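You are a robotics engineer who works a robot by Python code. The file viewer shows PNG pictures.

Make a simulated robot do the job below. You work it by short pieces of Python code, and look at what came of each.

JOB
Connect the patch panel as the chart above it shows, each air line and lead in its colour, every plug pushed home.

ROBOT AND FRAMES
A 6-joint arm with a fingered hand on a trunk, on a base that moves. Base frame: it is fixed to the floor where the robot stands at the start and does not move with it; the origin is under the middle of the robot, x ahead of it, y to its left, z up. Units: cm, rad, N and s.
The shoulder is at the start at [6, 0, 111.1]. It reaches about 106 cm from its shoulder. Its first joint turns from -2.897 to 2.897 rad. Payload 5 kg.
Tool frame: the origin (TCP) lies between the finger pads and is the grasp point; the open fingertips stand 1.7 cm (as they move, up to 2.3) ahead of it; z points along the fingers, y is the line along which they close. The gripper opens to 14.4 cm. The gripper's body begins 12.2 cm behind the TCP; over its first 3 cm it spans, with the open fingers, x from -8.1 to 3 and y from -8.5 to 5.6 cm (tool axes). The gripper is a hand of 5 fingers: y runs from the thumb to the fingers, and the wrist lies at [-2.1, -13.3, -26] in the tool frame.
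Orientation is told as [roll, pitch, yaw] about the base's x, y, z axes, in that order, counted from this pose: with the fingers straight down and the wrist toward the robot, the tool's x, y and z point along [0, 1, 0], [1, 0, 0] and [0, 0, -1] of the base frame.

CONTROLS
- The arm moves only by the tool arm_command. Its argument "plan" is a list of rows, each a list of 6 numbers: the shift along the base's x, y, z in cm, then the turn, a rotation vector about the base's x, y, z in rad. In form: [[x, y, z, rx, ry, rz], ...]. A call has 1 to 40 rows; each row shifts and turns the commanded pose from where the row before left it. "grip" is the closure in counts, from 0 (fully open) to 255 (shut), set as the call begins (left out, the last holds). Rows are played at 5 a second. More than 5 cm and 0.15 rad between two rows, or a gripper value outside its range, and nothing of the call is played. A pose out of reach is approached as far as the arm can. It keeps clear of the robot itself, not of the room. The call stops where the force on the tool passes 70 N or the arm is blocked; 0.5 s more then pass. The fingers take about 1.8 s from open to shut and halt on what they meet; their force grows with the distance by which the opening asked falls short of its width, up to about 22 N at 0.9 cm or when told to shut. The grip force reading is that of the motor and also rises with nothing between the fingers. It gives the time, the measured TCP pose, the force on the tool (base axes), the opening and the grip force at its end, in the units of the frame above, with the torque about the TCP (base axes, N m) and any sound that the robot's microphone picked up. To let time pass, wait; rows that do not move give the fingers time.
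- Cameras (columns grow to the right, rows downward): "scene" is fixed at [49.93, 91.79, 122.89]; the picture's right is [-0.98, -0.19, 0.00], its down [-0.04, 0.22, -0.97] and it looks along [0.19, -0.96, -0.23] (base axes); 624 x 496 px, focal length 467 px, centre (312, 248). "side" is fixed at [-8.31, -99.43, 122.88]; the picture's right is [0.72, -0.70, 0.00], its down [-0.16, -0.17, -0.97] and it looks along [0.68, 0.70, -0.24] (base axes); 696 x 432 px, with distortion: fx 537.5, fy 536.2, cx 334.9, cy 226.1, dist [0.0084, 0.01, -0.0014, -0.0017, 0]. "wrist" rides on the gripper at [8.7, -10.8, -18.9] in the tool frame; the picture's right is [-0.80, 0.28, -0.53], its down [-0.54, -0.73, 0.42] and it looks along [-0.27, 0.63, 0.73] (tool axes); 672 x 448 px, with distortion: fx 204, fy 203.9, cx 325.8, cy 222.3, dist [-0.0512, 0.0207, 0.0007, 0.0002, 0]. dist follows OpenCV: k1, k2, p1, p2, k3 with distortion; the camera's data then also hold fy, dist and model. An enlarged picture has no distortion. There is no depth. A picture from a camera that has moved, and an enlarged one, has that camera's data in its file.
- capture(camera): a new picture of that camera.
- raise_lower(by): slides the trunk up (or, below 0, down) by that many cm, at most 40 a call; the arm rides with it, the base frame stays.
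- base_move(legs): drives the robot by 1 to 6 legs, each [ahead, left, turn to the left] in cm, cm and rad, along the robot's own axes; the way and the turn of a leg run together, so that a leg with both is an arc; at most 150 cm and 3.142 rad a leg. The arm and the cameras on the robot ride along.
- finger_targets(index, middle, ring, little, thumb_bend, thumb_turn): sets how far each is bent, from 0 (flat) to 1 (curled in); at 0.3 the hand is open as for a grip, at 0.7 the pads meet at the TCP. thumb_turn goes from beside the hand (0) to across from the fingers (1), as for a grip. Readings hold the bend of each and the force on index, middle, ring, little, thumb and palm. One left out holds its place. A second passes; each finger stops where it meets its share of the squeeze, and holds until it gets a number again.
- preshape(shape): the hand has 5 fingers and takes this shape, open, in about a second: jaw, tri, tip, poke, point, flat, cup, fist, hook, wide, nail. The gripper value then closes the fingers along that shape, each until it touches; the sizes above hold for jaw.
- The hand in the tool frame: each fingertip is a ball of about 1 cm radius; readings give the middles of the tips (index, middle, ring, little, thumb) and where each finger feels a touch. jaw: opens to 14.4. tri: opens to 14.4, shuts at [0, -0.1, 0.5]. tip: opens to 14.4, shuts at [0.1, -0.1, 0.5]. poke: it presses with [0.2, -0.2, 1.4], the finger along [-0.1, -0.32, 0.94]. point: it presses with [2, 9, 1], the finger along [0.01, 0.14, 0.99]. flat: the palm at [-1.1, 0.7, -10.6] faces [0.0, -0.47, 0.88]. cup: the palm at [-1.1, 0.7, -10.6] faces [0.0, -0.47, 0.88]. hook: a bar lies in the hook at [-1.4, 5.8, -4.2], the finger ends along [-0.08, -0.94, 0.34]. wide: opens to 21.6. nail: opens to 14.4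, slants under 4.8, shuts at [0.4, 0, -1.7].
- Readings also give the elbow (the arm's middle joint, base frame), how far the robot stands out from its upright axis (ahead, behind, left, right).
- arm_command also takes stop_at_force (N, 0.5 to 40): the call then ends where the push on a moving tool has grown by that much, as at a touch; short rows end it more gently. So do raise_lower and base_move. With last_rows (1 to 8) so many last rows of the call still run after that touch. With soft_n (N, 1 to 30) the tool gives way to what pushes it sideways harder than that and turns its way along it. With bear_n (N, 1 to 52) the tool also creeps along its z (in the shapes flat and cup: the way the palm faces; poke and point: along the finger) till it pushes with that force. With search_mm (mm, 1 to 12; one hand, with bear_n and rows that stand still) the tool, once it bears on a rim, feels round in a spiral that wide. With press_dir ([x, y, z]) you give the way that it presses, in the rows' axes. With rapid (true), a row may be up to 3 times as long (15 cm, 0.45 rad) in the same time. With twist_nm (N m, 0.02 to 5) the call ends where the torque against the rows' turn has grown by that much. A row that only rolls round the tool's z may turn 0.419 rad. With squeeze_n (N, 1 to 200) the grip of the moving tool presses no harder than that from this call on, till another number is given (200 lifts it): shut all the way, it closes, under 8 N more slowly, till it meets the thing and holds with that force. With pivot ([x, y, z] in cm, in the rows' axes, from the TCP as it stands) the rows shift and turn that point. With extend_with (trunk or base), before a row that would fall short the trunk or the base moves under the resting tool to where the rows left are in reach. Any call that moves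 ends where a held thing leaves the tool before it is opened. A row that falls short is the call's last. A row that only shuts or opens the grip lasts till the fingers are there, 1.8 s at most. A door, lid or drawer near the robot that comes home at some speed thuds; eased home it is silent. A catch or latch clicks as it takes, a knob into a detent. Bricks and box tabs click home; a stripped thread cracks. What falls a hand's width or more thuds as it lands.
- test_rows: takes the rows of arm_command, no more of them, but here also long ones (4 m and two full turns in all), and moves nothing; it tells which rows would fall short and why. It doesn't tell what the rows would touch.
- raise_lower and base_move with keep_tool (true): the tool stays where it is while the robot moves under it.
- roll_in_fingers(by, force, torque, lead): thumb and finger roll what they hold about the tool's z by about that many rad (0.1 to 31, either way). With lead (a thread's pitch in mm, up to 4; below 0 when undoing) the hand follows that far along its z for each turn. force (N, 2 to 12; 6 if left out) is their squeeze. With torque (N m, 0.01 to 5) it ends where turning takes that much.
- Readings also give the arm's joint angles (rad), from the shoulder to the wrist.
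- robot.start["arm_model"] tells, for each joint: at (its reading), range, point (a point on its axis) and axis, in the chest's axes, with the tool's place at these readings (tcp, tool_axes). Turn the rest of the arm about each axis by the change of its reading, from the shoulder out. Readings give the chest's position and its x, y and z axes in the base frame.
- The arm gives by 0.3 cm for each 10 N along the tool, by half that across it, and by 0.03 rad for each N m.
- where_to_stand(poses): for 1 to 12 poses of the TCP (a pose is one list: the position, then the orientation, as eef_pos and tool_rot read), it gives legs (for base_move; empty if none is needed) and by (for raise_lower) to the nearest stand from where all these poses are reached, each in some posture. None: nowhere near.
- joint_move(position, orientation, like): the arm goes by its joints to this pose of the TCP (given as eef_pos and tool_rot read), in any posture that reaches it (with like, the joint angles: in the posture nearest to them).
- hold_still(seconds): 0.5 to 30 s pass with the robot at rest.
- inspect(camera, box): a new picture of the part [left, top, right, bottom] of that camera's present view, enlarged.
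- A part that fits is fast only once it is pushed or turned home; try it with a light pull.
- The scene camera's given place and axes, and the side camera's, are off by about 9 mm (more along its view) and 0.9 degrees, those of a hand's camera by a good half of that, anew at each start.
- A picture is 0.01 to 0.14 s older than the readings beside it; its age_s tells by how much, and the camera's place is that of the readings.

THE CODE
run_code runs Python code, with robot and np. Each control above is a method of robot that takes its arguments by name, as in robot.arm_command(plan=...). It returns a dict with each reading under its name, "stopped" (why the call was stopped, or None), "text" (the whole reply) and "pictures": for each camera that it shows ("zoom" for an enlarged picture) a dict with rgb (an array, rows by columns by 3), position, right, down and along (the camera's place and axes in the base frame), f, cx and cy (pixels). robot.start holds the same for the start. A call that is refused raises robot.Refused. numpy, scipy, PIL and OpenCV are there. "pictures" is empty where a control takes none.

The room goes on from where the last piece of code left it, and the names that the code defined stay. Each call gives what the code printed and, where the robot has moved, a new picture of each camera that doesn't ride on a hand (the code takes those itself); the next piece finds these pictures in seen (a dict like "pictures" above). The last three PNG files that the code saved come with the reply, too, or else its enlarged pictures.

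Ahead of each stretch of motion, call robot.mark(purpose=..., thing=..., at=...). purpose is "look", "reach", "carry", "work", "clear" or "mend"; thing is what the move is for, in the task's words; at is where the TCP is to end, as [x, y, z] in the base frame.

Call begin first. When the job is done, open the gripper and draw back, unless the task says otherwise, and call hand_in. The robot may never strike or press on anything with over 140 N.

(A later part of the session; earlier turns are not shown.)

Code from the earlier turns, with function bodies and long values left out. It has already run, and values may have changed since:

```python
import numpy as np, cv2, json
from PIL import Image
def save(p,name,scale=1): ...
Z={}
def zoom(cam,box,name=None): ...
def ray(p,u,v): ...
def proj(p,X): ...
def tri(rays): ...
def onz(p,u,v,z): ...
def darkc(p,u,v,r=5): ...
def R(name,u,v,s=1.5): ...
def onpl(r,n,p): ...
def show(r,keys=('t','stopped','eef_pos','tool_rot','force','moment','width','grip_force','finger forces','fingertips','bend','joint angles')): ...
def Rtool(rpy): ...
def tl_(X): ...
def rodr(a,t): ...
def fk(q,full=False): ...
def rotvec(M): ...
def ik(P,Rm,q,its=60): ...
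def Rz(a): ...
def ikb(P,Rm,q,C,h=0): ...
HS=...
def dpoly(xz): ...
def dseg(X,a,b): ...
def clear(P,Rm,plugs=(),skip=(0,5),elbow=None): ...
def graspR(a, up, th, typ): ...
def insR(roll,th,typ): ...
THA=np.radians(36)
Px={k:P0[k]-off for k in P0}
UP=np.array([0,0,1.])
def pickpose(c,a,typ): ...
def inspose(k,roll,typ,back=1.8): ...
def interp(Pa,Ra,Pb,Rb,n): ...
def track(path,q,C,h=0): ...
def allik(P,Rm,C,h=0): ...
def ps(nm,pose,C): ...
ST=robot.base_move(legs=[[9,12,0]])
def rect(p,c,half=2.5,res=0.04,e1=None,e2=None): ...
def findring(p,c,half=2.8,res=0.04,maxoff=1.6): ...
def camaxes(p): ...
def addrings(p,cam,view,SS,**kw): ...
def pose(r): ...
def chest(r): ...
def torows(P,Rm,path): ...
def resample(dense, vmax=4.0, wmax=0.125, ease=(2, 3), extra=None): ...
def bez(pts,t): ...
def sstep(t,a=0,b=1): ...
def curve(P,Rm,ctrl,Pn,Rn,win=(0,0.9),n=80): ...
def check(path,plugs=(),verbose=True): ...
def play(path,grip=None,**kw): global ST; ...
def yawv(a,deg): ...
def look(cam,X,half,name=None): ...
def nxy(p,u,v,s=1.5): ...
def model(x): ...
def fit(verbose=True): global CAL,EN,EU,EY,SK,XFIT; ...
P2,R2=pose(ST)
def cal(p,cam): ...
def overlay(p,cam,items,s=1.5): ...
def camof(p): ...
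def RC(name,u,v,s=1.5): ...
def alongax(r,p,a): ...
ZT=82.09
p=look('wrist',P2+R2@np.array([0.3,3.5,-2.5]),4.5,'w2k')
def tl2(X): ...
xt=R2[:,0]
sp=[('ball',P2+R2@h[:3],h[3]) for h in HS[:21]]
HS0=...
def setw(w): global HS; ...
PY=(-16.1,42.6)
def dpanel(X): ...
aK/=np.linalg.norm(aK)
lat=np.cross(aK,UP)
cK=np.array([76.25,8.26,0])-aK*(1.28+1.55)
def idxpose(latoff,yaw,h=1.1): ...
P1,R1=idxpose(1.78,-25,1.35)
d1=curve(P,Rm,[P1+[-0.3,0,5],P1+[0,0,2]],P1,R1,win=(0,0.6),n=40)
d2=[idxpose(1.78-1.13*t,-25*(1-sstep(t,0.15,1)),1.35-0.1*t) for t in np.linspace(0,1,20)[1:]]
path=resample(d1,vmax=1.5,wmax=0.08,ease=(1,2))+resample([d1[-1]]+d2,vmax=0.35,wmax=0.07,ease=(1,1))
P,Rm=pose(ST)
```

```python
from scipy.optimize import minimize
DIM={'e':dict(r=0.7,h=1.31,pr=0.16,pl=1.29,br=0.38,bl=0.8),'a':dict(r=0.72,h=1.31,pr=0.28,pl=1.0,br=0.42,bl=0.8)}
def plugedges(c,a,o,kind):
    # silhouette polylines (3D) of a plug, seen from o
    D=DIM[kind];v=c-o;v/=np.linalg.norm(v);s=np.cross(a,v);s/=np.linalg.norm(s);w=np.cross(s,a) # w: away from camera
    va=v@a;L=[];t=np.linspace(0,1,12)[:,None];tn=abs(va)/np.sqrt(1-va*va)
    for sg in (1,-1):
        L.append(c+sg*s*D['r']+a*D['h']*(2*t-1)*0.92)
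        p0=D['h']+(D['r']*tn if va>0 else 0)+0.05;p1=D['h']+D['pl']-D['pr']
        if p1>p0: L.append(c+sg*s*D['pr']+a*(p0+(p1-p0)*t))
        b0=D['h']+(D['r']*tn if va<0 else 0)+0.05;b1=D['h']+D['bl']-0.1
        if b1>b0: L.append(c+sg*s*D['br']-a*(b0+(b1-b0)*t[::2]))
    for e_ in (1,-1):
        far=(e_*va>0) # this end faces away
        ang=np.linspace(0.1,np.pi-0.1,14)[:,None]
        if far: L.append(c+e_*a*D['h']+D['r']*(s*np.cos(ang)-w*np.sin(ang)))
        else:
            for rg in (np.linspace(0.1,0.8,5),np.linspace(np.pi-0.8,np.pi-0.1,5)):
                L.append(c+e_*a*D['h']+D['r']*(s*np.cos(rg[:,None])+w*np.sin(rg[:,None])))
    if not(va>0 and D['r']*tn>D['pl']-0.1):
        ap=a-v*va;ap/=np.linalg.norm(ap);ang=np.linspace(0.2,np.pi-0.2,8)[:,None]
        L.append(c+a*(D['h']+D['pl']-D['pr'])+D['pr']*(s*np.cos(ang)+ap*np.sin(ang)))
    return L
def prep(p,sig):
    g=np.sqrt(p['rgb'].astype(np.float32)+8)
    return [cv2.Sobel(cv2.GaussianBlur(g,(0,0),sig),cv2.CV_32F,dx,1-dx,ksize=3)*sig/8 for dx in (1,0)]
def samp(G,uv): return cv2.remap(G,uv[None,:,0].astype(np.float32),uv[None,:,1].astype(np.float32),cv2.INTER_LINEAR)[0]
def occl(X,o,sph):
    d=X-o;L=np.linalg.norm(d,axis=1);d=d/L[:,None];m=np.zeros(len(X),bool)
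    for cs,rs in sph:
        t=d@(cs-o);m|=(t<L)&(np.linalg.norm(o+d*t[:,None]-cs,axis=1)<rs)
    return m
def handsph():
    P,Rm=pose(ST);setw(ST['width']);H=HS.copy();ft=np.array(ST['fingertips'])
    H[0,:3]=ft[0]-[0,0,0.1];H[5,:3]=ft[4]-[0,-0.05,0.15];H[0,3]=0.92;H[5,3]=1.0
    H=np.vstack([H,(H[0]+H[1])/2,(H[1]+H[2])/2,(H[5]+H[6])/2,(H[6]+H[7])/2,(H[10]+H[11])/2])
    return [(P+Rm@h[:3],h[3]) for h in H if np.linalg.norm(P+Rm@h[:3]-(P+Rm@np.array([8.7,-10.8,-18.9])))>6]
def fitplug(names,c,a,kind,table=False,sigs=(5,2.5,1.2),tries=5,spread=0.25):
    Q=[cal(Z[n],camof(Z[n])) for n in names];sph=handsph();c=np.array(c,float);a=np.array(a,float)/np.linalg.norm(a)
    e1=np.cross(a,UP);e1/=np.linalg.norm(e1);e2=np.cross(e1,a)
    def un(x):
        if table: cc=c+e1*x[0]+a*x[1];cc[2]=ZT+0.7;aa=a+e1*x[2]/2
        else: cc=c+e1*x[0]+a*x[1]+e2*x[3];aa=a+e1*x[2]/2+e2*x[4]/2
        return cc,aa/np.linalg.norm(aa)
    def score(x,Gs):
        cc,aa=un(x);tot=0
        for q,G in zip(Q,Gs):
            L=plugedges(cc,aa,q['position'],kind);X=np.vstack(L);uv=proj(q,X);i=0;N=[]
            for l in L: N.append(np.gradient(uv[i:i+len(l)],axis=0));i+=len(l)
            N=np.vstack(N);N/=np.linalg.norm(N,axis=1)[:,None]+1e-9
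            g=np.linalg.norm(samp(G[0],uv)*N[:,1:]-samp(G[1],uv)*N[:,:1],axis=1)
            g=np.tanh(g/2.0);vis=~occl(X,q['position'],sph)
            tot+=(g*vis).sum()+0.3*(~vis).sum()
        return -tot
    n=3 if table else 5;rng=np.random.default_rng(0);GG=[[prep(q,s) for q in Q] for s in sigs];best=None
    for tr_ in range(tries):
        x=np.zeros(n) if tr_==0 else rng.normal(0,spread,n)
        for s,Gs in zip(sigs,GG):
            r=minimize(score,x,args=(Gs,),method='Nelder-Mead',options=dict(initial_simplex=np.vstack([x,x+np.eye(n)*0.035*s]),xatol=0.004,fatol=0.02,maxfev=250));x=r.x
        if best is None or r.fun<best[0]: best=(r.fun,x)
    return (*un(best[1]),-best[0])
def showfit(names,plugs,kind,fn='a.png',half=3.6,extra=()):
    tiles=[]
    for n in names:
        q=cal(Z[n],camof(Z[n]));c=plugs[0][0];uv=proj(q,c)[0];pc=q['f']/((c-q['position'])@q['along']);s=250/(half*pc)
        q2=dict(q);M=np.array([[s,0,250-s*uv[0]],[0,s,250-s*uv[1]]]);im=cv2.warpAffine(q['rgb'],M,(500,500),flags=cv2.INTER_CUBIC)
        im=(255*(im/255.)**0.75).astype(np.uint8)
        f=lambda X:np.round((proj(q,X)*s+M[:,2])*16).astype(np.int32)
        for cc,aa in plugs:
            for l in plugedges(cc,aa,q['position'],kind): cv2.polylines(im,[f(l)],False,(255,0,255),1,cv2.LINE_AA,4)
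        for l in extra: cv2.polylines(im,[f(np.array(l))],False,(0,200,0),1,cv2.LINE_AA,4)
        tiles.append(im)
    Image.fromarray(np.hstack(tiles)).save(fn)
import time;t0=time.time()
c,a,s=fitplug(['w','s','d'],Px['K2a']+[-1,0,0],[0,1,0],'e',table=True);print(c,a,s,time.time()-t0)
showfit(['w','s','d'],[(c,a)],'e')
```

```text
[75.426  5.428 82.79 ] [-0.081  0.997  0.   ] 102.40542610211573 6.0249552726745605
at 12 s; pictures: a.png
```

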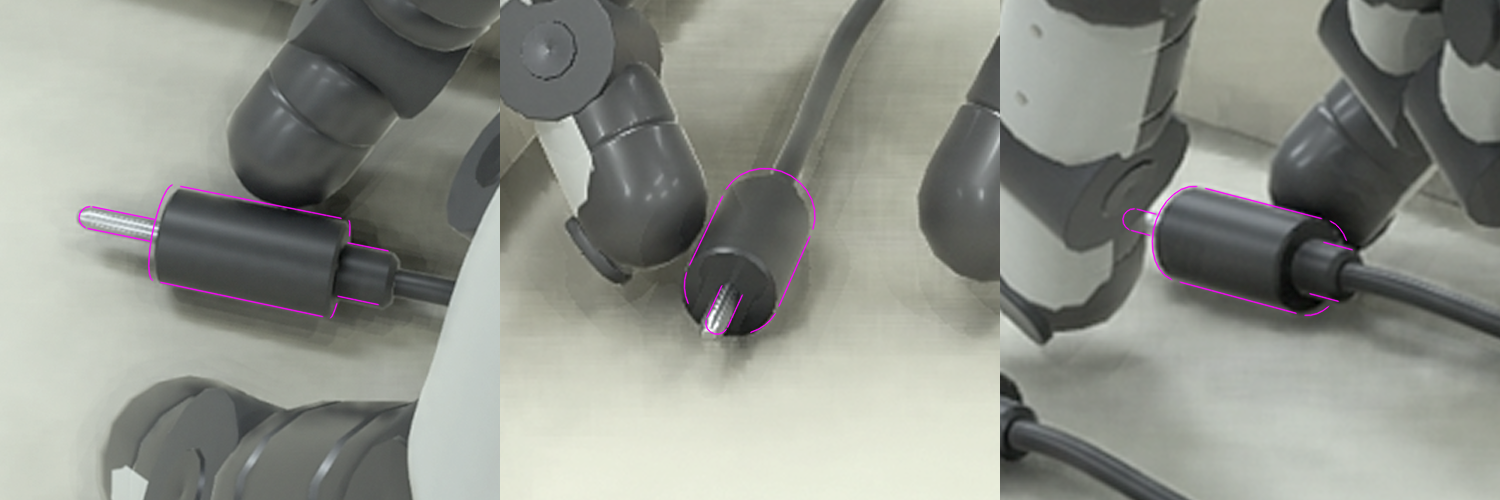

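```python
PC=np.array([0.04,-0.1,0.5])
def mv(P,Rm,n=None,**kw):
    P0_,R0_=pose(ST)
    path=interp(P0_,R0_,P,Rm,n) if n else resample([(P0_,R0_),(P,Rm)])
    return play(path,**kw)
ag=yawv(a,1.5);Rg=graspR(ag,UP,THA,'A')
X=c-a*0.22+np.cross(a,UP)*(-0.6);X[2]=ZT+0.85
mv(X-Rg@PC,Rg,4,stop_at_force=2)
print(ST['text'])
```

```text
t 13.7 stopped stopped in row 4: the force on the tool changed by as much as was asked; the commanded pose now lies on the row's line, as far along as the tool got pos [74.76  4.79 83.75] err [-0.22 -0.06  0.43] rot err [ 0.003 -0.004 -0.027] F [-1.9, 0.1, 1.1] w 3.1 ff [0.0, 0.0, 0.0, 0.1, 0.5, 0.0] q [ 0.49  0.74  1.77  1.08  0.98 -1.68] chest z 111.06
t: 13.7
eef_pos: [74.76, 4.79, 83.75]
tool_rot: [0.631, -0.004, 0.08]
force: [-1.9, 0.1, 1.1]
moment: [-0.03, -0.07, -0.06]
width: 3.1
grip_force: 0.1
shape: tip
bend: [0.61, 0.93, 0.95, 0.96, 0.61, 1.0]
finger forces: [0.0, 0.0, 0.0, 0.1, 0.5, 0.0]
fingertips: [[0.09, 2.52, 0.59], [-1.23, -0.59, -6.67], [-3.56, -0.94, -7.77], [-5.19, -1.21, -8.86], [-0.03, -2.75, 0.52]]
touch: [-, -, -, -, [-0.78, -2.94, 1.54]]
joint angles: [0.49, 0.742, 0.0, 1.773, 1.079, 0.977, -1.682]
elbow: [38.86, -0.43, 134.61]
joints allow a turn about the tool's z of: [0.524, -1.396]
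trunk travel left (down, up): [-52.0, 7.0]
robot x, y, heading: [8.94, 12.58, 0.001]
stands out: [72.5, 31.9, 31.9, 31.9]
chest position: [9.17, 12.19, 111.06]
chest axes: [[1.0, 0.0, -0.0012], [0.0, 1.0, 0.0003], [0.0012, -0.0003, 1.0]]
stopped in row 4: the force on the tool changed by as much as was asked; the commanded pose now lies on the row's line, as far along as the tool got
at 14 s; pictures: scene, side
```

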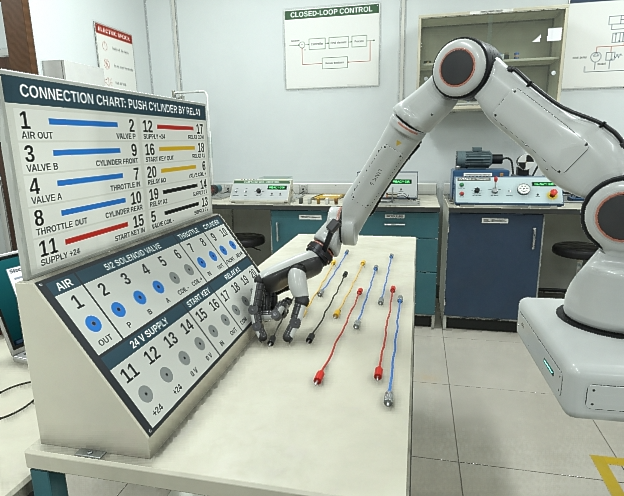

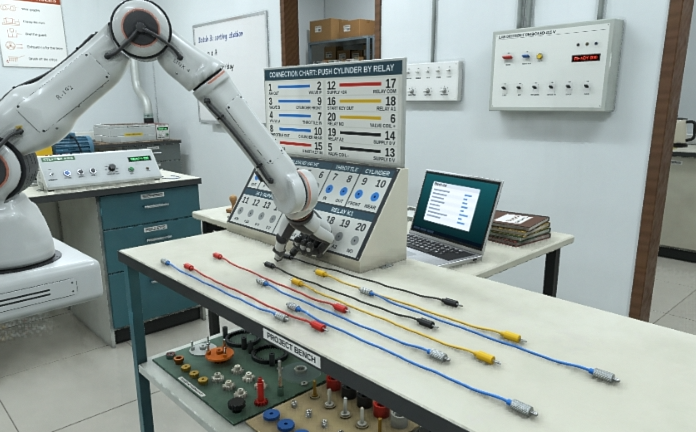

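```python
P,Rm=pose(ST);C,h=chest(ST);print(C+Rz(h)@fk(ST['joint angles'])[0],P)
sold=Z['s']
look('wrist',P,4,'w');look('scene',P,4,'s');look('side',P,4,'d')
ft=np.array(ST['fingertips']);tips=[('ball',P+Rm@ft[0],0.95),('ball',P+Rm@ft[4],1.05),('ball',P+Rm@np.array([-0.78,-2.94,1.54]),0.1)]
Image.fromarray(overlay(Z['s'],'scene',tips)).save('a.png');Image.fromarray(overlay(Z['d'],'side',tips)).save('b.png')
print(proj(sold,P),proj(Z['s'],P),sold['f'],Z['s']['f'])
```

```text
[74.837  4.906 83.876] [74.76  4.79 83.75]
[[308.664 242.953]] [[314.64  251.935]] 2802.0 2790.8
at 14 s; pictures: a.png, b.png
```

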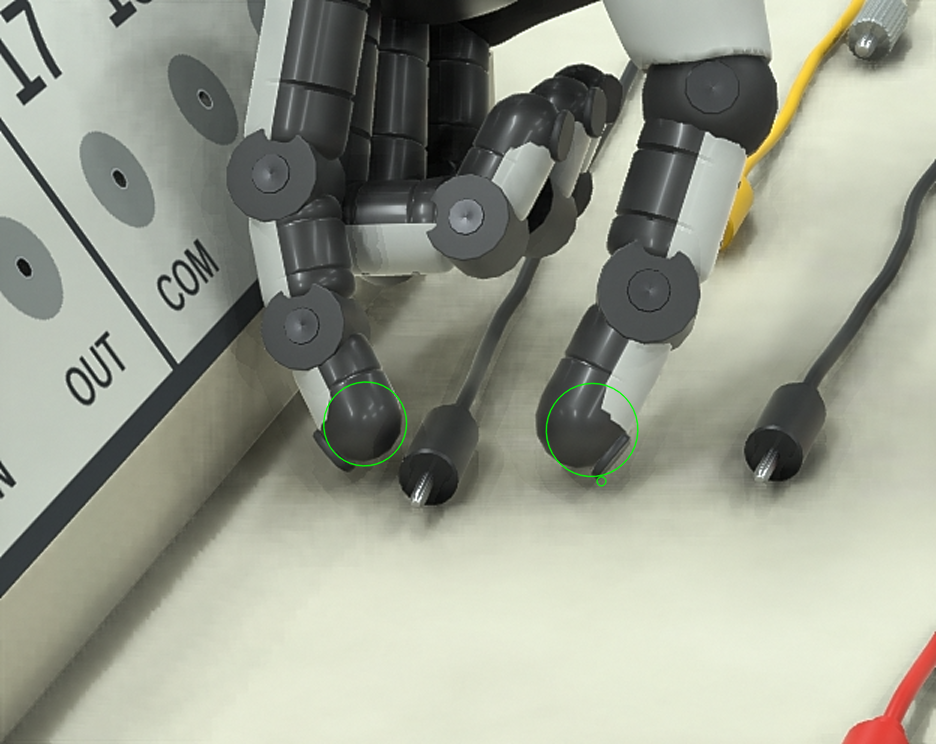

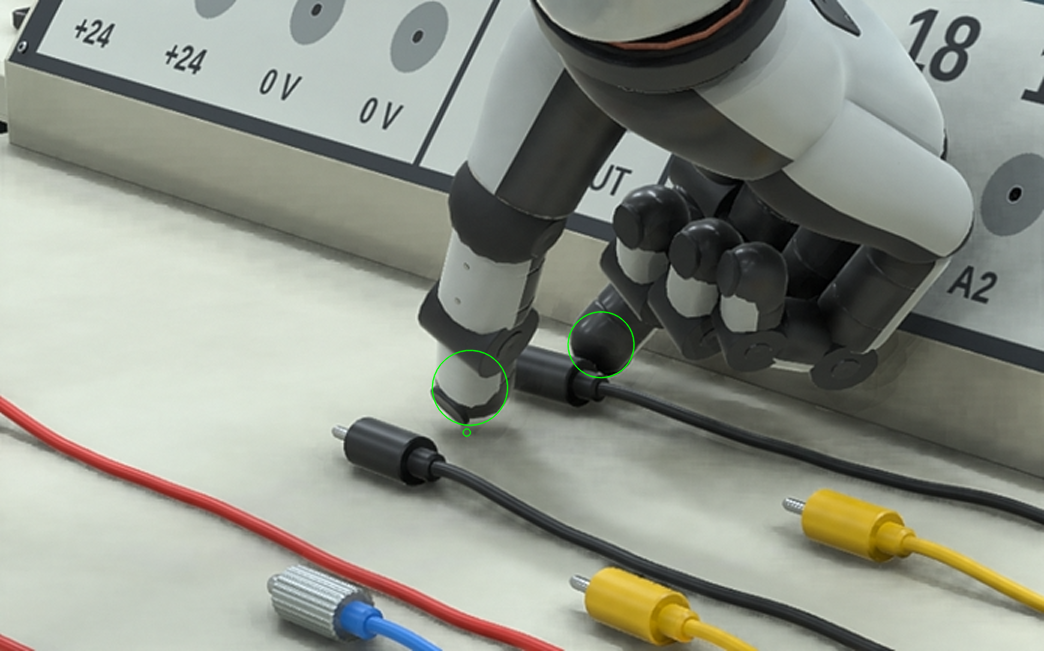

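```python
robot.mark(purpose='reach',thing='black lead plug',at=[74.8,4.8,83.7])
ST=robot.arm_command(plan=[[0,0,0,0,0,0]],grip=255);print(ST['text'])
P,Rm=pose(ST)
look('wrist',P,4,'w');save(look('scene',P,4,'s'),'b.png',1.5);look('side',P,4,'d')
c,a,s=fitplug(['w','s','d'],P+Rm@PC+[0,0.3,-0.5],a,'e',tries=3);print(c,a,s,Rm.T@(c-P),Rm.T@a)
showfit(['w','s','d'],[(c,a)],'e')
```

```text
t: 15.2
eef_pos: [74.77, 4.93, 83.95]
tool_rot: [0.636, -0.004, 0.087]
force: [0.0, 1.3, 10.4]
mean force: [-1.15, -0.43, 2.67]
moment: [-0.03, 0.08, -0.02]
width: 0.47
grip_force: 16.0
shape: tip
bend: [0.71, 0.95, 0.97, 0.98, 0.67, 1.0]
finger forces: [12.8, 0.0, 0.0, 0.0, 13.1, 0.1]
fingertips: [[0.42, 0.53, 0.43], [-1.22, -0.57, -7.11], [-3.6, -0.96, -8.16], [-5.13, -1.26, -9.18], [0.13, -1.41, 0.36]]
touch: [[-0.06, -0.01, 0.84], -, -, -, [-0.07, -0.78, 0.8]]
joint angles: [0.49, 0.745, 0.0, 1.766, 1.066, 0.986, -1.679]
elbow: [38.69, -0.4, 134.15]
joints allow a turn about the tool's z of: [0.524, -1.396]
trunk travel left (down, up): [-52.0, 7.0]
robot x, y, heading: [8.95, 12.58, 0.001]
stands out: [72.6, 31.9, 31.9, 31.9]
chest position: [9.16, 12.19, 111.06]
chest axes: [[1.0, 0.0, -0.001], [0.0, 1.0, 0.0003], [0.001, -0.0003, 1.0]]
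[74.559  5.4   82.74 ] [-0.247  0.969  0.016] 122.48879890851228 [-0.327 -0.174  1.261] [ 0.803 -0.162  0.573]
at 15 s; pictures: scene, side, b.png, a.png
```

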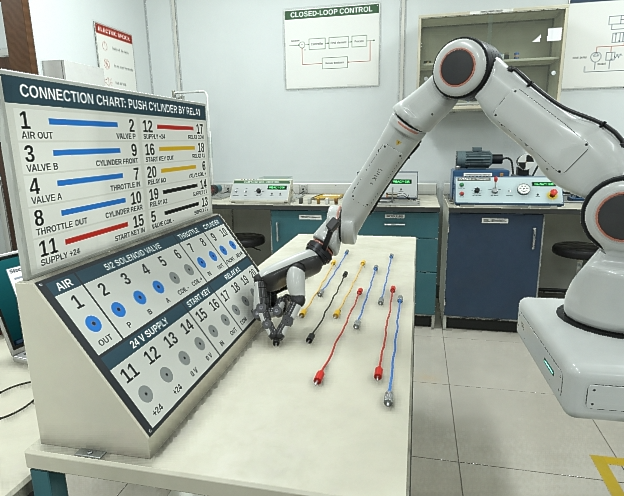

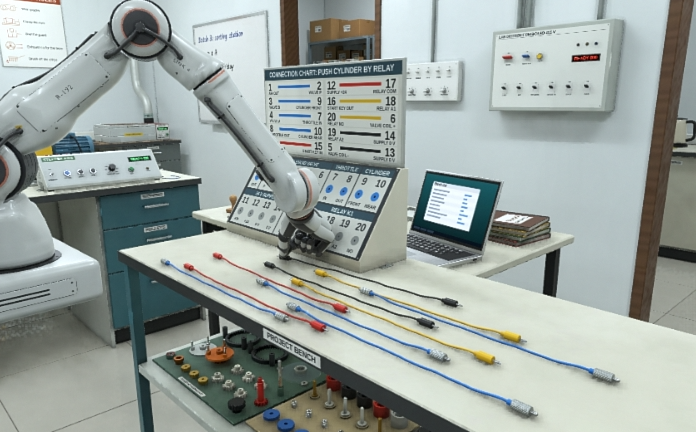

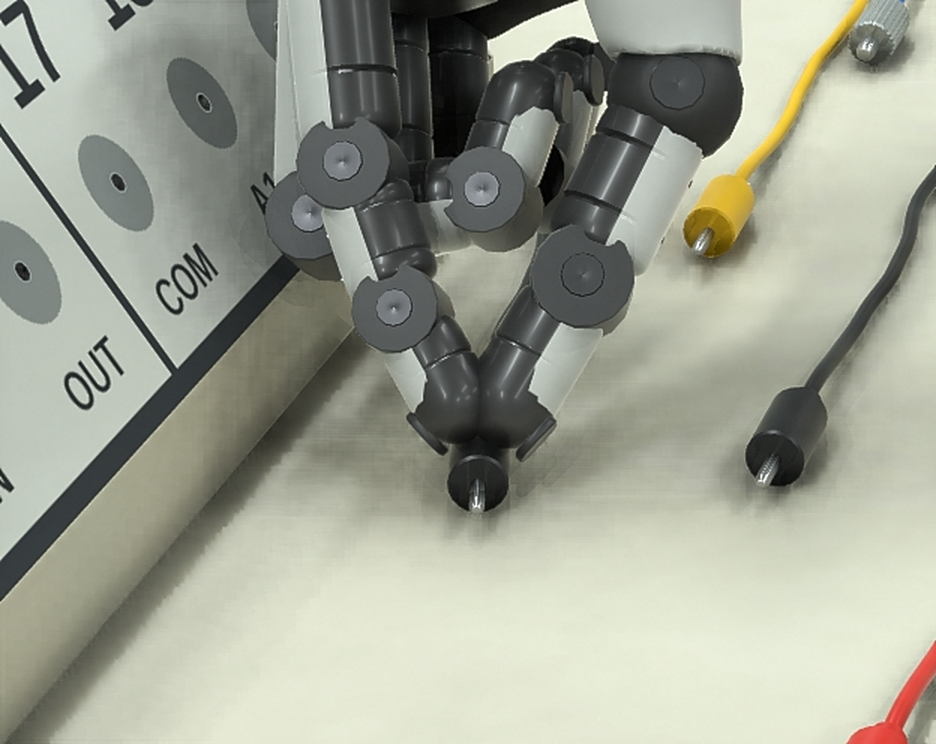

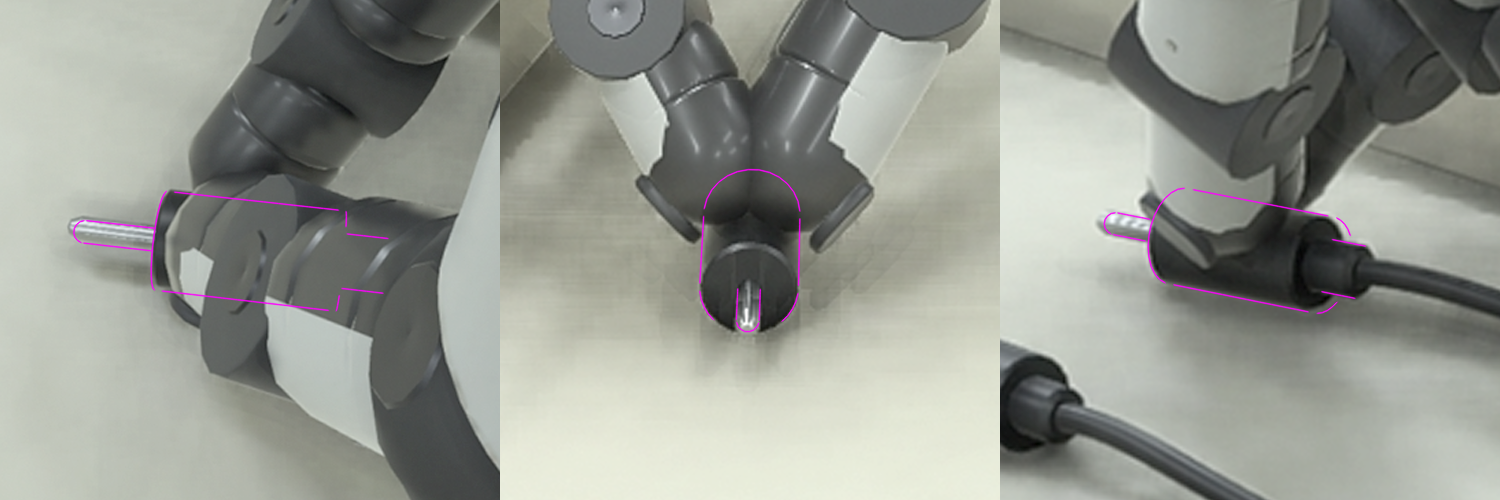

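```python
robot.mark(purpose='mend',thing='black lead plug',at=[74.6,5.0,83.7])
ST=robot.hold_still(seconds=1.0);print(ST['text'])
```

```text
t: 16.4
eef_pos: [74.83, 4.86, 84.02]
tool_rot: [0.633, -0.005, 0.088]
force: [-3.0, -2.3, 11.0]
mean force: [-1.61, -1.63, 10.15]
moment: [0.05, 0.07, 0.02]
width: 0.01
grip_force: 16.1
shape: tip
bend: [0.7, 0.94, 0.96, 0.97, 0.71, 1.0]
finger forces: [0.0, 0.0, 0.0, 0.0, 17.1, 0.1]
fingertips: [[0.21, 0.69, 0.55], [-1.22, -0.54, -6.84], [-3.49, -1.0, -8.06], [-5.05, -1.13, -8.86], [0.25, -0.93, 0.43]]
touch: [-, -, -, -, [-0.01, -0.42, 0.81]]
joint angles: [0.494, 0.742, 0.0, 1.765, 1.059, 0.99, -1.674]
elbow: [38.7, -0.22, 134.72]
trunk travel left (down, up): [-52.0, 7.0]
robot x, y, heading: [8.94, 12.57, 0.001]
stands out: [72.5, 31.9, 31.9, 32.0]
chest position: [9.11, 12.18, 111.06]
chest axes: [[1.0, -0.0001, -0.0006], [0.0001, 1.0, 0.0004], [0.0006, -0.0004, 1.0]]
at 17 s; pictures: scene, side
```

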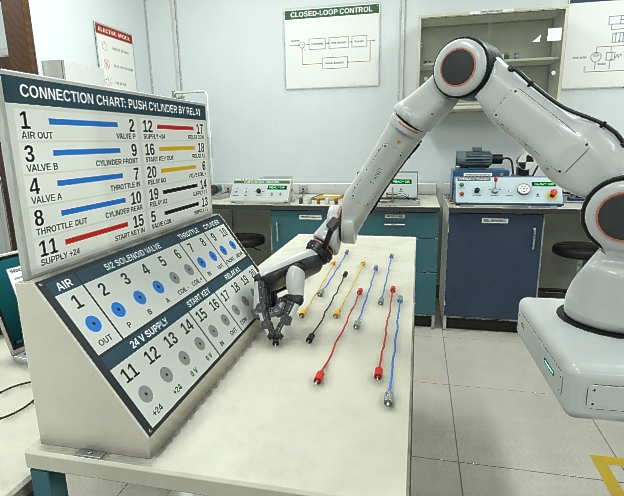

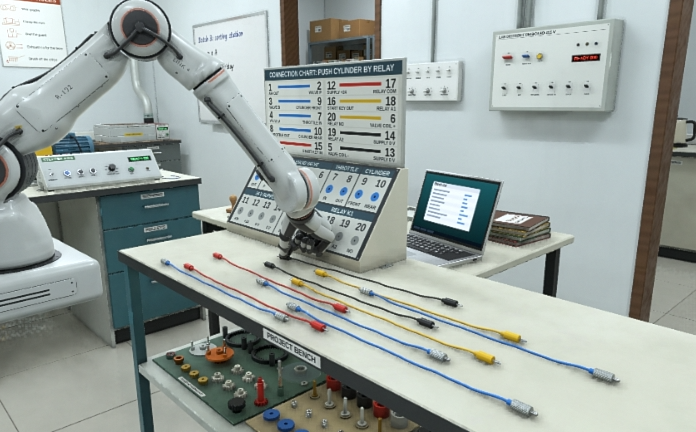

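```python
robot.mark(purpose='mend',thing='black lead plug',at=[72.5,4,89.5])
P,Rm=pose(ST)
path=[(P+[0,0,0.1],Rm),(P+[0,0,0.3],Rm)]+resample(curve(P+[0,0,0.3],Rm,[P+[0,0,3]],P+[-2.3,-0.5,5.5],Rm),vmax=2,ease=(1,1))
play(path,grip=205)
ST=robot.preshape(shape='nail');print(ST['text'])
ST=robot.arm_command(plan=[[0,0,0,0,0,0]],grip=212);print(ST['text'])
P,Rm=pose(ST)
save(look('wrist',P+Rm@[0,0,-1],5,'w'),'a.png',1.5);save(look('scene',P+[0,0,-1],8,'s'),'b.png',1.5);save(look('side',P+[0,0,-1],8,'d'),'c.png',1.5)
```

```text
t 18.4 stopped None pos [72.6   4.43 89.33] err [ 0.07  0.07 -0.19] rot err [-0.001  0.001 -0.   ] F [0.0, -0.1, 0.1] w 2.68 ff [0.1, 0.0, 0.0, 0.0, 0.1, 0.1] q [ 0.52  0.6   1.85  0.98  1.02 -1.62] chest z 111.05
t: 19.3
eef_pos: [72.57, 4.41, 89.29]
tool_rot: [0.631, -0.002, 0.09]
force: [-0.3, 0.4, 0.9]
moment: [0.03, 0.0, 0.0]
width: 13.67
grip_force: 0.0
shape: nail
bend: [0.3, 0.93, 0.95, 0.96, 0.34, 0.98]
finger forces: [0.1, 0.0, 0.1, 0.0, 0.0, 0.0]
fingertips: [[0.03, 8.04, 0.4], [-1.16, -0.61, -6.64], [-3.53, -0.99, -7.95], [-5.22, -1.16, -8.81], [0.0, -8.05, 0.3]]
joint angles: [0.52, 0.602, 0.0, 1.847, 0.983, 1.026, -1.62]
elbow: [35.36, 0.58, 137.96]
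trunk travel left (down, up): [-52.0, 7.0]
robot x, y, heading: [8.94, 12.58, 0.001]
stands out: [72.7, 31.9, 31.9, 32.3]
chest position: [9.17, 12.19, 111.06]
chest axes: [[1.0, 0.0, -0.0012], [0.0, 1.0, 0.0003], [0.0012, -0.0003, 1.0]]
t: 22.2
eef_pos: [72.57, 4.42, 89.29]
tool_rot: [0.631, -0.002, 0.09]
force: [0.1, 0.3, -1.1]
mean force: [-0.01, 0.02, 0.01]
moment: [0.01, 0.0, 0.01]
width: 2.51
grip_force: 0.0
shape: nail
bend: [0.72, 0.93, 0.95, 0.96, 0.48, 1.0]
finger forces: [0.0, 0.0, 0.0, 0.1, 0.0, 0.0]
fingertips: [[0.46, 2.21, -1.64], [-1.35, -0.59, -6.67], [-3.53, -1.02, -7.8], [-5.22, -1.16, -8.81], [0.31, -2.48, -1.83]]
joint angles: [0.52, 0.602, 0.0, 1.847, 0.983, 1.026, -1.62]
elbow: [35.36, 0.58, 137.96]
joints allow a turn about the tool's z of: [0.698, -1.396]
trunk travel left (down, up): [-52.0, 7.0]
robot x, y, heading: [8.95, 12.58, 0.001]
stands out: [71.8, 31.9, 31.9, 32.3]
chest position: [9.17, 12.19, 111.06]
chest axes: [[1.0, 0.0, -0.0012], [0.0, 1.0, 0.0003], [0.0012, -0.0003, 1.0]]
at 22 s; pictures: scene, side, a.png, b.png, c.png
```

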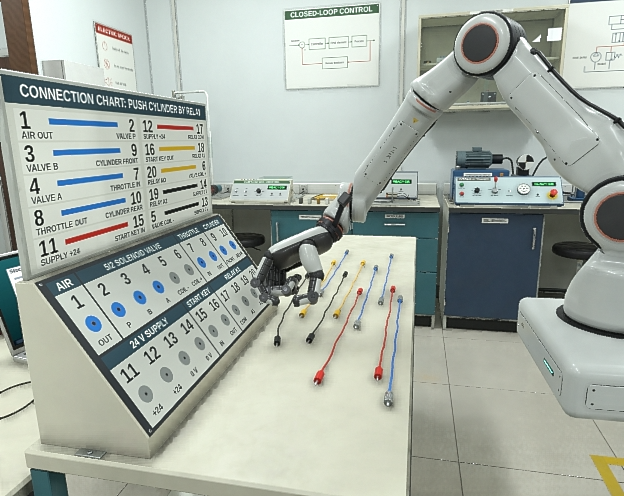

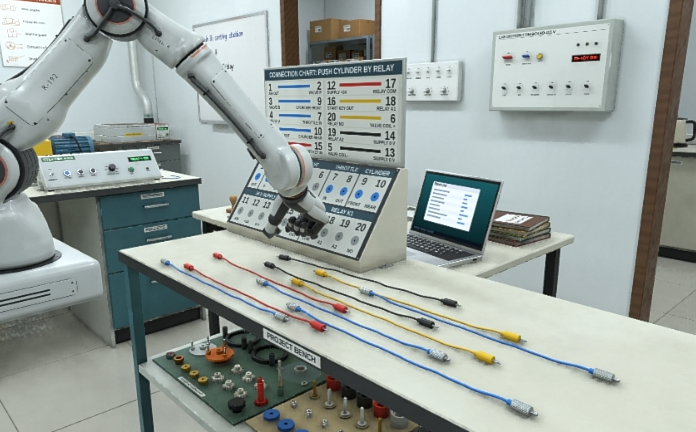

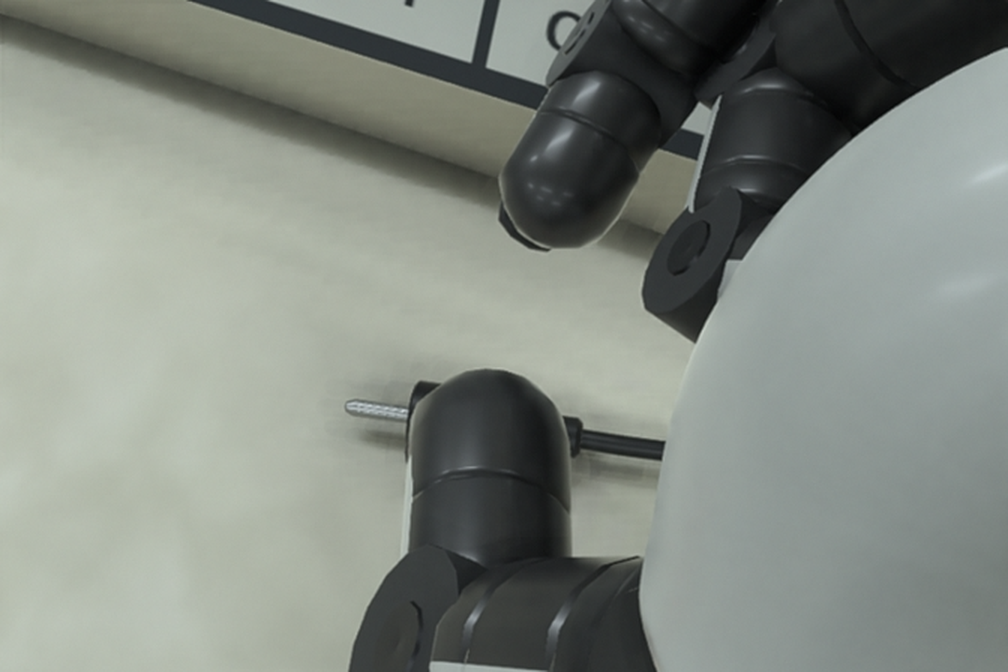

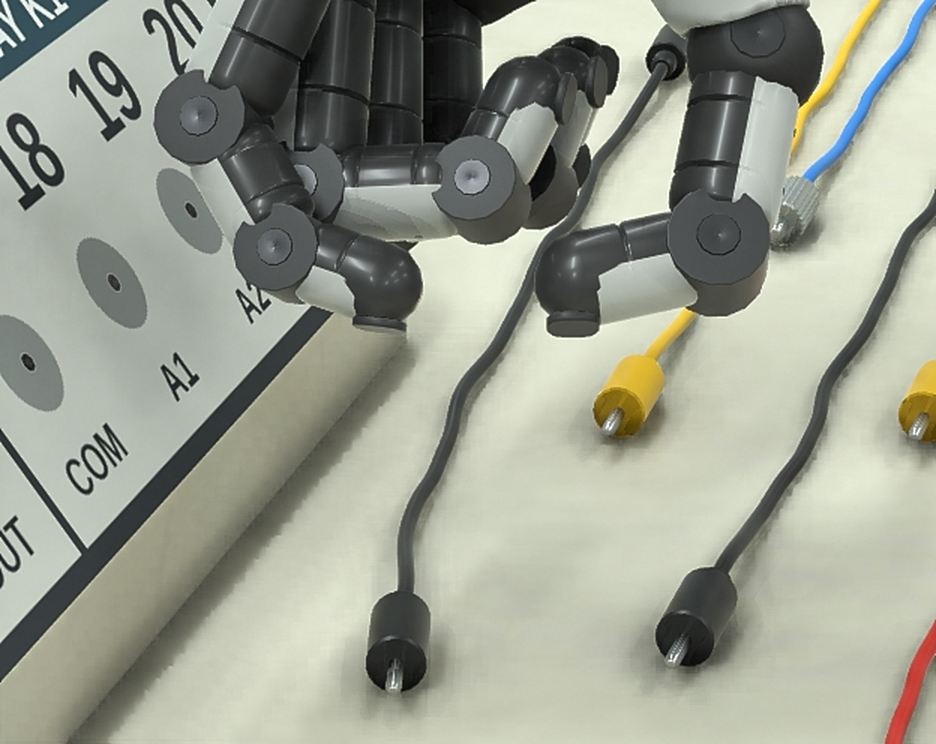

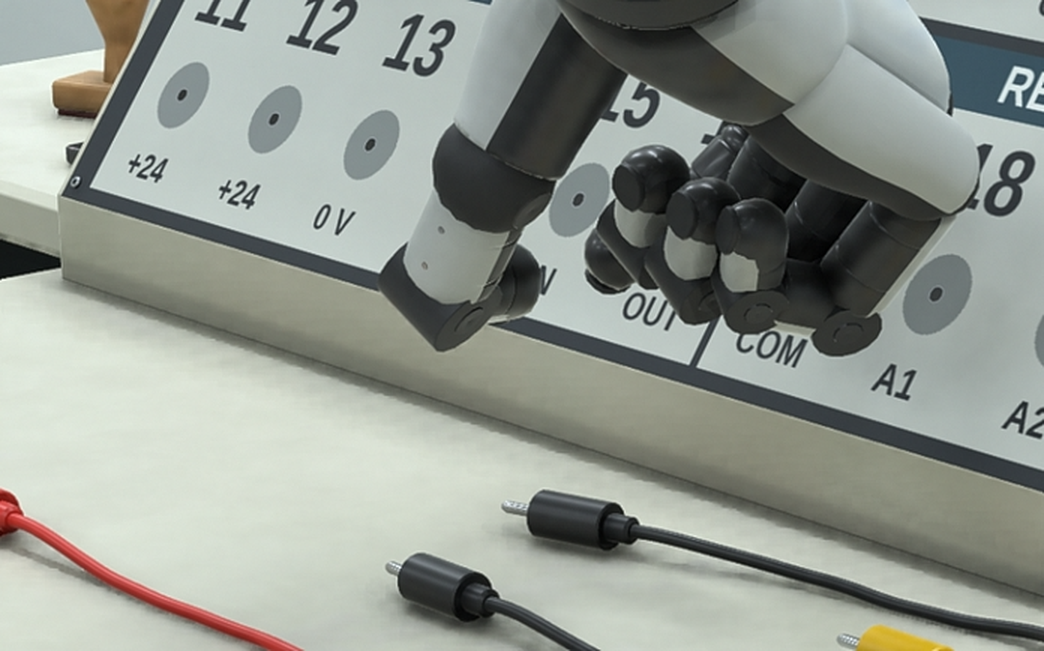

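```python
P3,R3=pose(ST)
def tl3(X): return R3.T@(X-P3)
xt=R3[:,0]
for nm,q,x in [('idx dip',(274,245),1.4),('idx pip',(199,116),1.7),('th ip',(718,236),1.4),('th mcp',(757,37),1.4),('idx ball',(385,281),0.46),('th ball',(576,272),0.31),('idx nail tip',(405,326),0.46),('idx nail back',(353,324),0.46),('th nail tip',(547,328),0.31),('th nail back',(600,328),0.31)]:
    print(nm,tl3(onpl(RC('s',*q),xt,P3+xt*x)))
print('idx ball',tl3(tri([RC('s',385,281),RC('w',567,182)])[0]),'th ball',tl3(tri([RC('s',576,272),RC('w',490,445)])[0]),'th ip',tl3(tri([RC('s',718,236),RC('w',400,640)])[0]))
for nm,q,x in [('little pip',(846,331),-7.5),('th ip',(470,320),-0.9),('th corner',(440,351),-0.9)]:
    print(nm,tl3(onpl(RC('d',*q),xt,P3+xt*x)))
Z['n_w'],Z['n_s'],Z['n_d']=Z['w'],Z['s'],Z['d']
save(look('scene',P3+R3@[0.4,0,-1.7],3),'b.png',1.5)
look('wrist',Px['R2a'],4,'w');look('scene',Px['R2a'],4,'s');look('side',Px['R2a'],4,'d')
c,a,s=fitplug(['w','s','d'],Px['R2a'],[0.03,1,0],'e',table=True,tries=3);print(c,a,s);showfit(['w','s','d'],[(c,a)],'e')
```

```text
idx dip [ 1.4    4.563 -2.153]
idx pip [ 1.7    6.519 -5.1  ]
th ip [ 1.4   -5.532 -2.572]
th mcp [ 1.4   -6.203 -7.337]
idx ball [ 0.46   2.125 -1.642]
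th ball [ 0.31  -2.221 -1.993]
idx nail tip [ 0.46   1.583 -0.595]
idx nail back [ 0.46   2.779 -0.615]
th nail tip [ 0.31  -1.641 -0.664]
th nail back [ 0.31  -2.847 -0.691]
idx ball [ 0.295  2.231 -1.741] th ball [ 0.312 -2.268 -1.971] th ip [ 1.021 -5.462 -2.699]
little pip [-7.5    1.801 -6.436]
th ip [-0.9   -4.406 -1.963]
th corner [-0.9   -4.968 -0.918]
[63.199 19.03  82.79 ] [0.036 0.999 0.   ] 129.29207275541071
at 22 s; pictures: b.png, a.png
```

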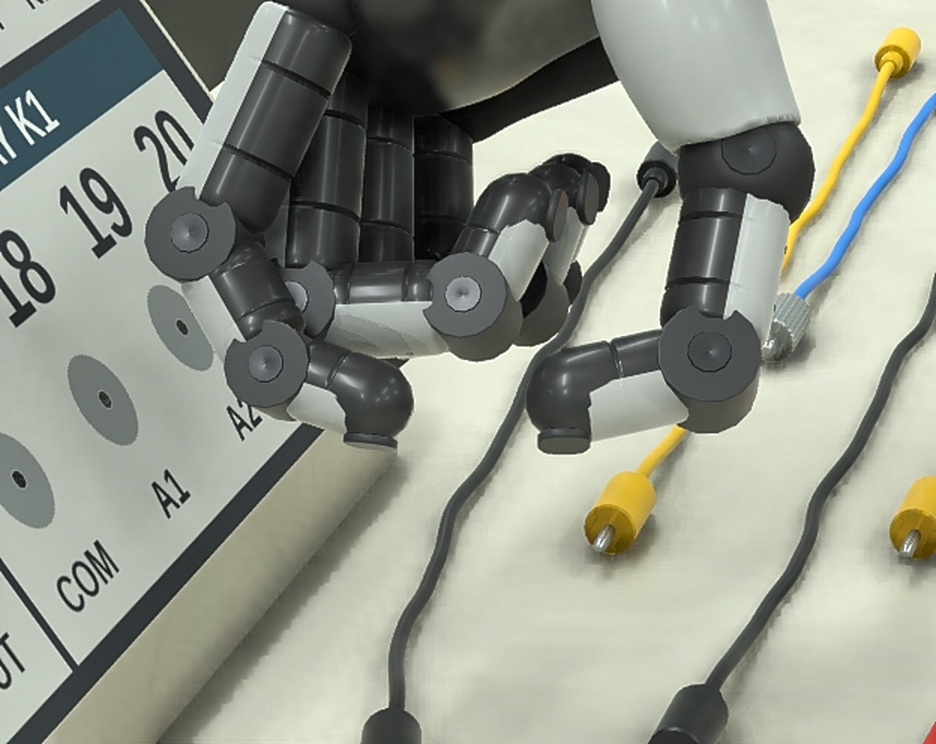

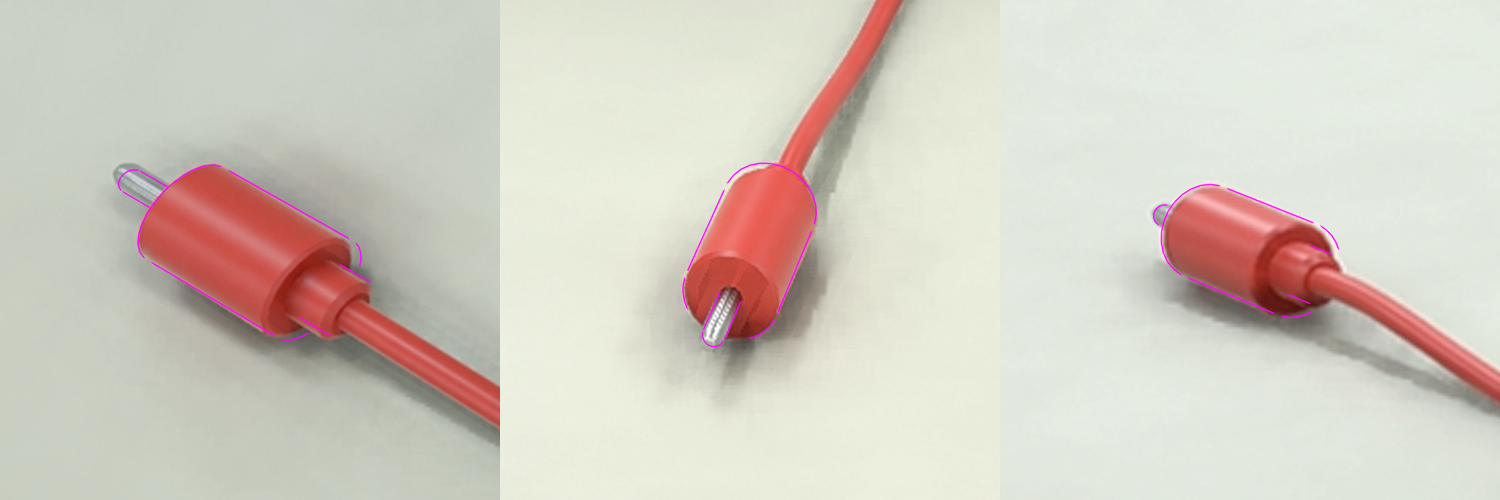

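```python
DIM['e'].update(h=1.27,pl=1.37);DIM['a'].update(h=1.27,pl=1.05)
HS_TIP=HS0.copy();HS_NAIL=HS0.copy()
HS_NAIL[:8]=[[0.35,2.2,-1.7,0.9],[0.5,4.6,-2.2,1.15],[0.7,6.5,-5.1,1.25],[0.9,5.7,-8,1.3],[1.2,4.7,-11.3,1.5],[0.31,-2.27,-1.95,0.95],[0.2,-5.4,-2.5,1.35],[0.3,-6.2,-7.3,1.6]]
HS_NAIL[[0,1,2,3],1]+=0.28*np.array([1,0.8,0.5,0.25]);HS_NAIL[[5,6,7],1]-=0.28*np.array([1,0.8,0.5])
HS0=HS_NAIL;setw(2.5)
def handsph():
    P,Rm=pose(ST);setw(ST['width']);H=HS.copy();ft=np.array(ST['fingertips'])
    H[0,:3]=ft[0]-[0,0,0.1];H[5,:3]=ft[4]-[0,-0.15,0.15];H[0,3]=0.9;H[5,3]=0.97
    H=np.vstack([H,(H[0]+H[1])/2,(H[1]+H[2])/2,(H[5]+H[6])/2,(H[6]+H[7])/2,(H[10]+H[11])/2])
    return [(P+Rm@h[:3],h[3]) for h in H if np.linalg.norm(h[:3]-np.array([8.7,-10.8,-18.9]))>6]
PCN=np.array([0.35,-0.08,-1.85]);THA=np.radians(30)
def nailpose(c,a,h,back=0.7,th=None):
    Rm=graspR(np.array(a),UP,THA if th is None else th,'A');X=np.array(c)-np.array(a)*back;X[2]=ZT+h
    return X-Rm@PCN,Rm
robot.mark(purpose='reach',thing='red lead plug',at=[63.2,19,82.5])
P,Rm=pose(ST);P1,R1=nailpose(c,a,1.9)
path=resample(curve(P,Rm,[P1+[2,-3,8],P1+[0,0,4]],P1,R1,win=(0,0.7)),vmax=3.5);check(path)
play(path)
P,Rm=pose(ST);P2_,R2_=nailpose(c,a,1.1)
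play(interp(P,Rm,P2_,R2_,6),stop_at_force=2.5);print(ST['text'])
P,Rm=pose(ST);X=P+Rm@PCN
save(look('wrist',X,4,'w'),'a.png',1.5);save(look('scene',X,4,'s'),'b.png',1.5);save(look('side',X,4,'d'),'c.png',1.5)
```

```text
rows 9 ikerr 0.000 max dq 0.20 clear table/panel/plugs [ 1.   5.3 99. ] end q [ 0.22  0.44  2.39  1.89  0.71 -2.17]
t 24.5 stopped None pos [63.14 19.08 81.98] err [-0.14  0.13 -0.23] rot err [ 0.    -0.     0.001] F [-1.1, 0.0, -0.2] w 2.53 ff [0.1, 0.0, 0.0, 0.0, 0.1, 0.0] q [ 0.22  0.44  2.39  1.9   0.71 -2.18] chest z 111.06
t 25.9 stopped None pos [63.27 18.97 81.78] err [-0.01  0.02  0.37] rot err [ 0.    -0.     0.001] F [0.8, 0.3, 0.1] w 2.53 ff [0.0, 0.1, 0.0, 0.1, 0.0, 0.0] q [ 0.22  0.45  2.38  1.9   0.72 -2.19] chest z 111.06
t: 25.9
eef_pos: [63.27, 18.97, 81.78]
tool_rot: [0.524, 0.0, -0.035]
force: [0.8, 0.3, 0.1]
moment: [0.02, 0.0, -0.01]
width: 2.53
grip_force: 0.1
shape: nail
bend: [0.72, 0.93, 0.95, 0.96, 0.48, 1.0]
finger forces: [0.0, 0.1, 0.0, 0.1, 0.0, 0.0]
fingertips: [[0.46, 2.21, -1.64], [-1.35, -0.59, -6.67], [-3.53, -1.02, -7.8], [-5.23, -1.12, -8.68], [0.31, -2.48, -1.83]]
joint angles: [0.222, 0.454, 0.0, 2.382, 1.904, 0.717, -2.194]
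elbow: [33.64, 8.09, 141.13]
joints allow a turn about the tool's z of: [1.047, -1.222]
trunk travel left (down, up): [-52.0, 7.0]
robot x, y, heading: [8.95, 12.58, 0.001]
stands out: [62.4, 31.9, 31.9, 31.9]
chest position: [9.15, 12.25, 111.06]
chest axes: [[1.0, 0.0, -0.0009], [0.0, 1.0, -0.0002], [0.0009, 0.0002, 1.0]]
at 26 s; pictures: scene, side, a.png, b.png, c.png
```

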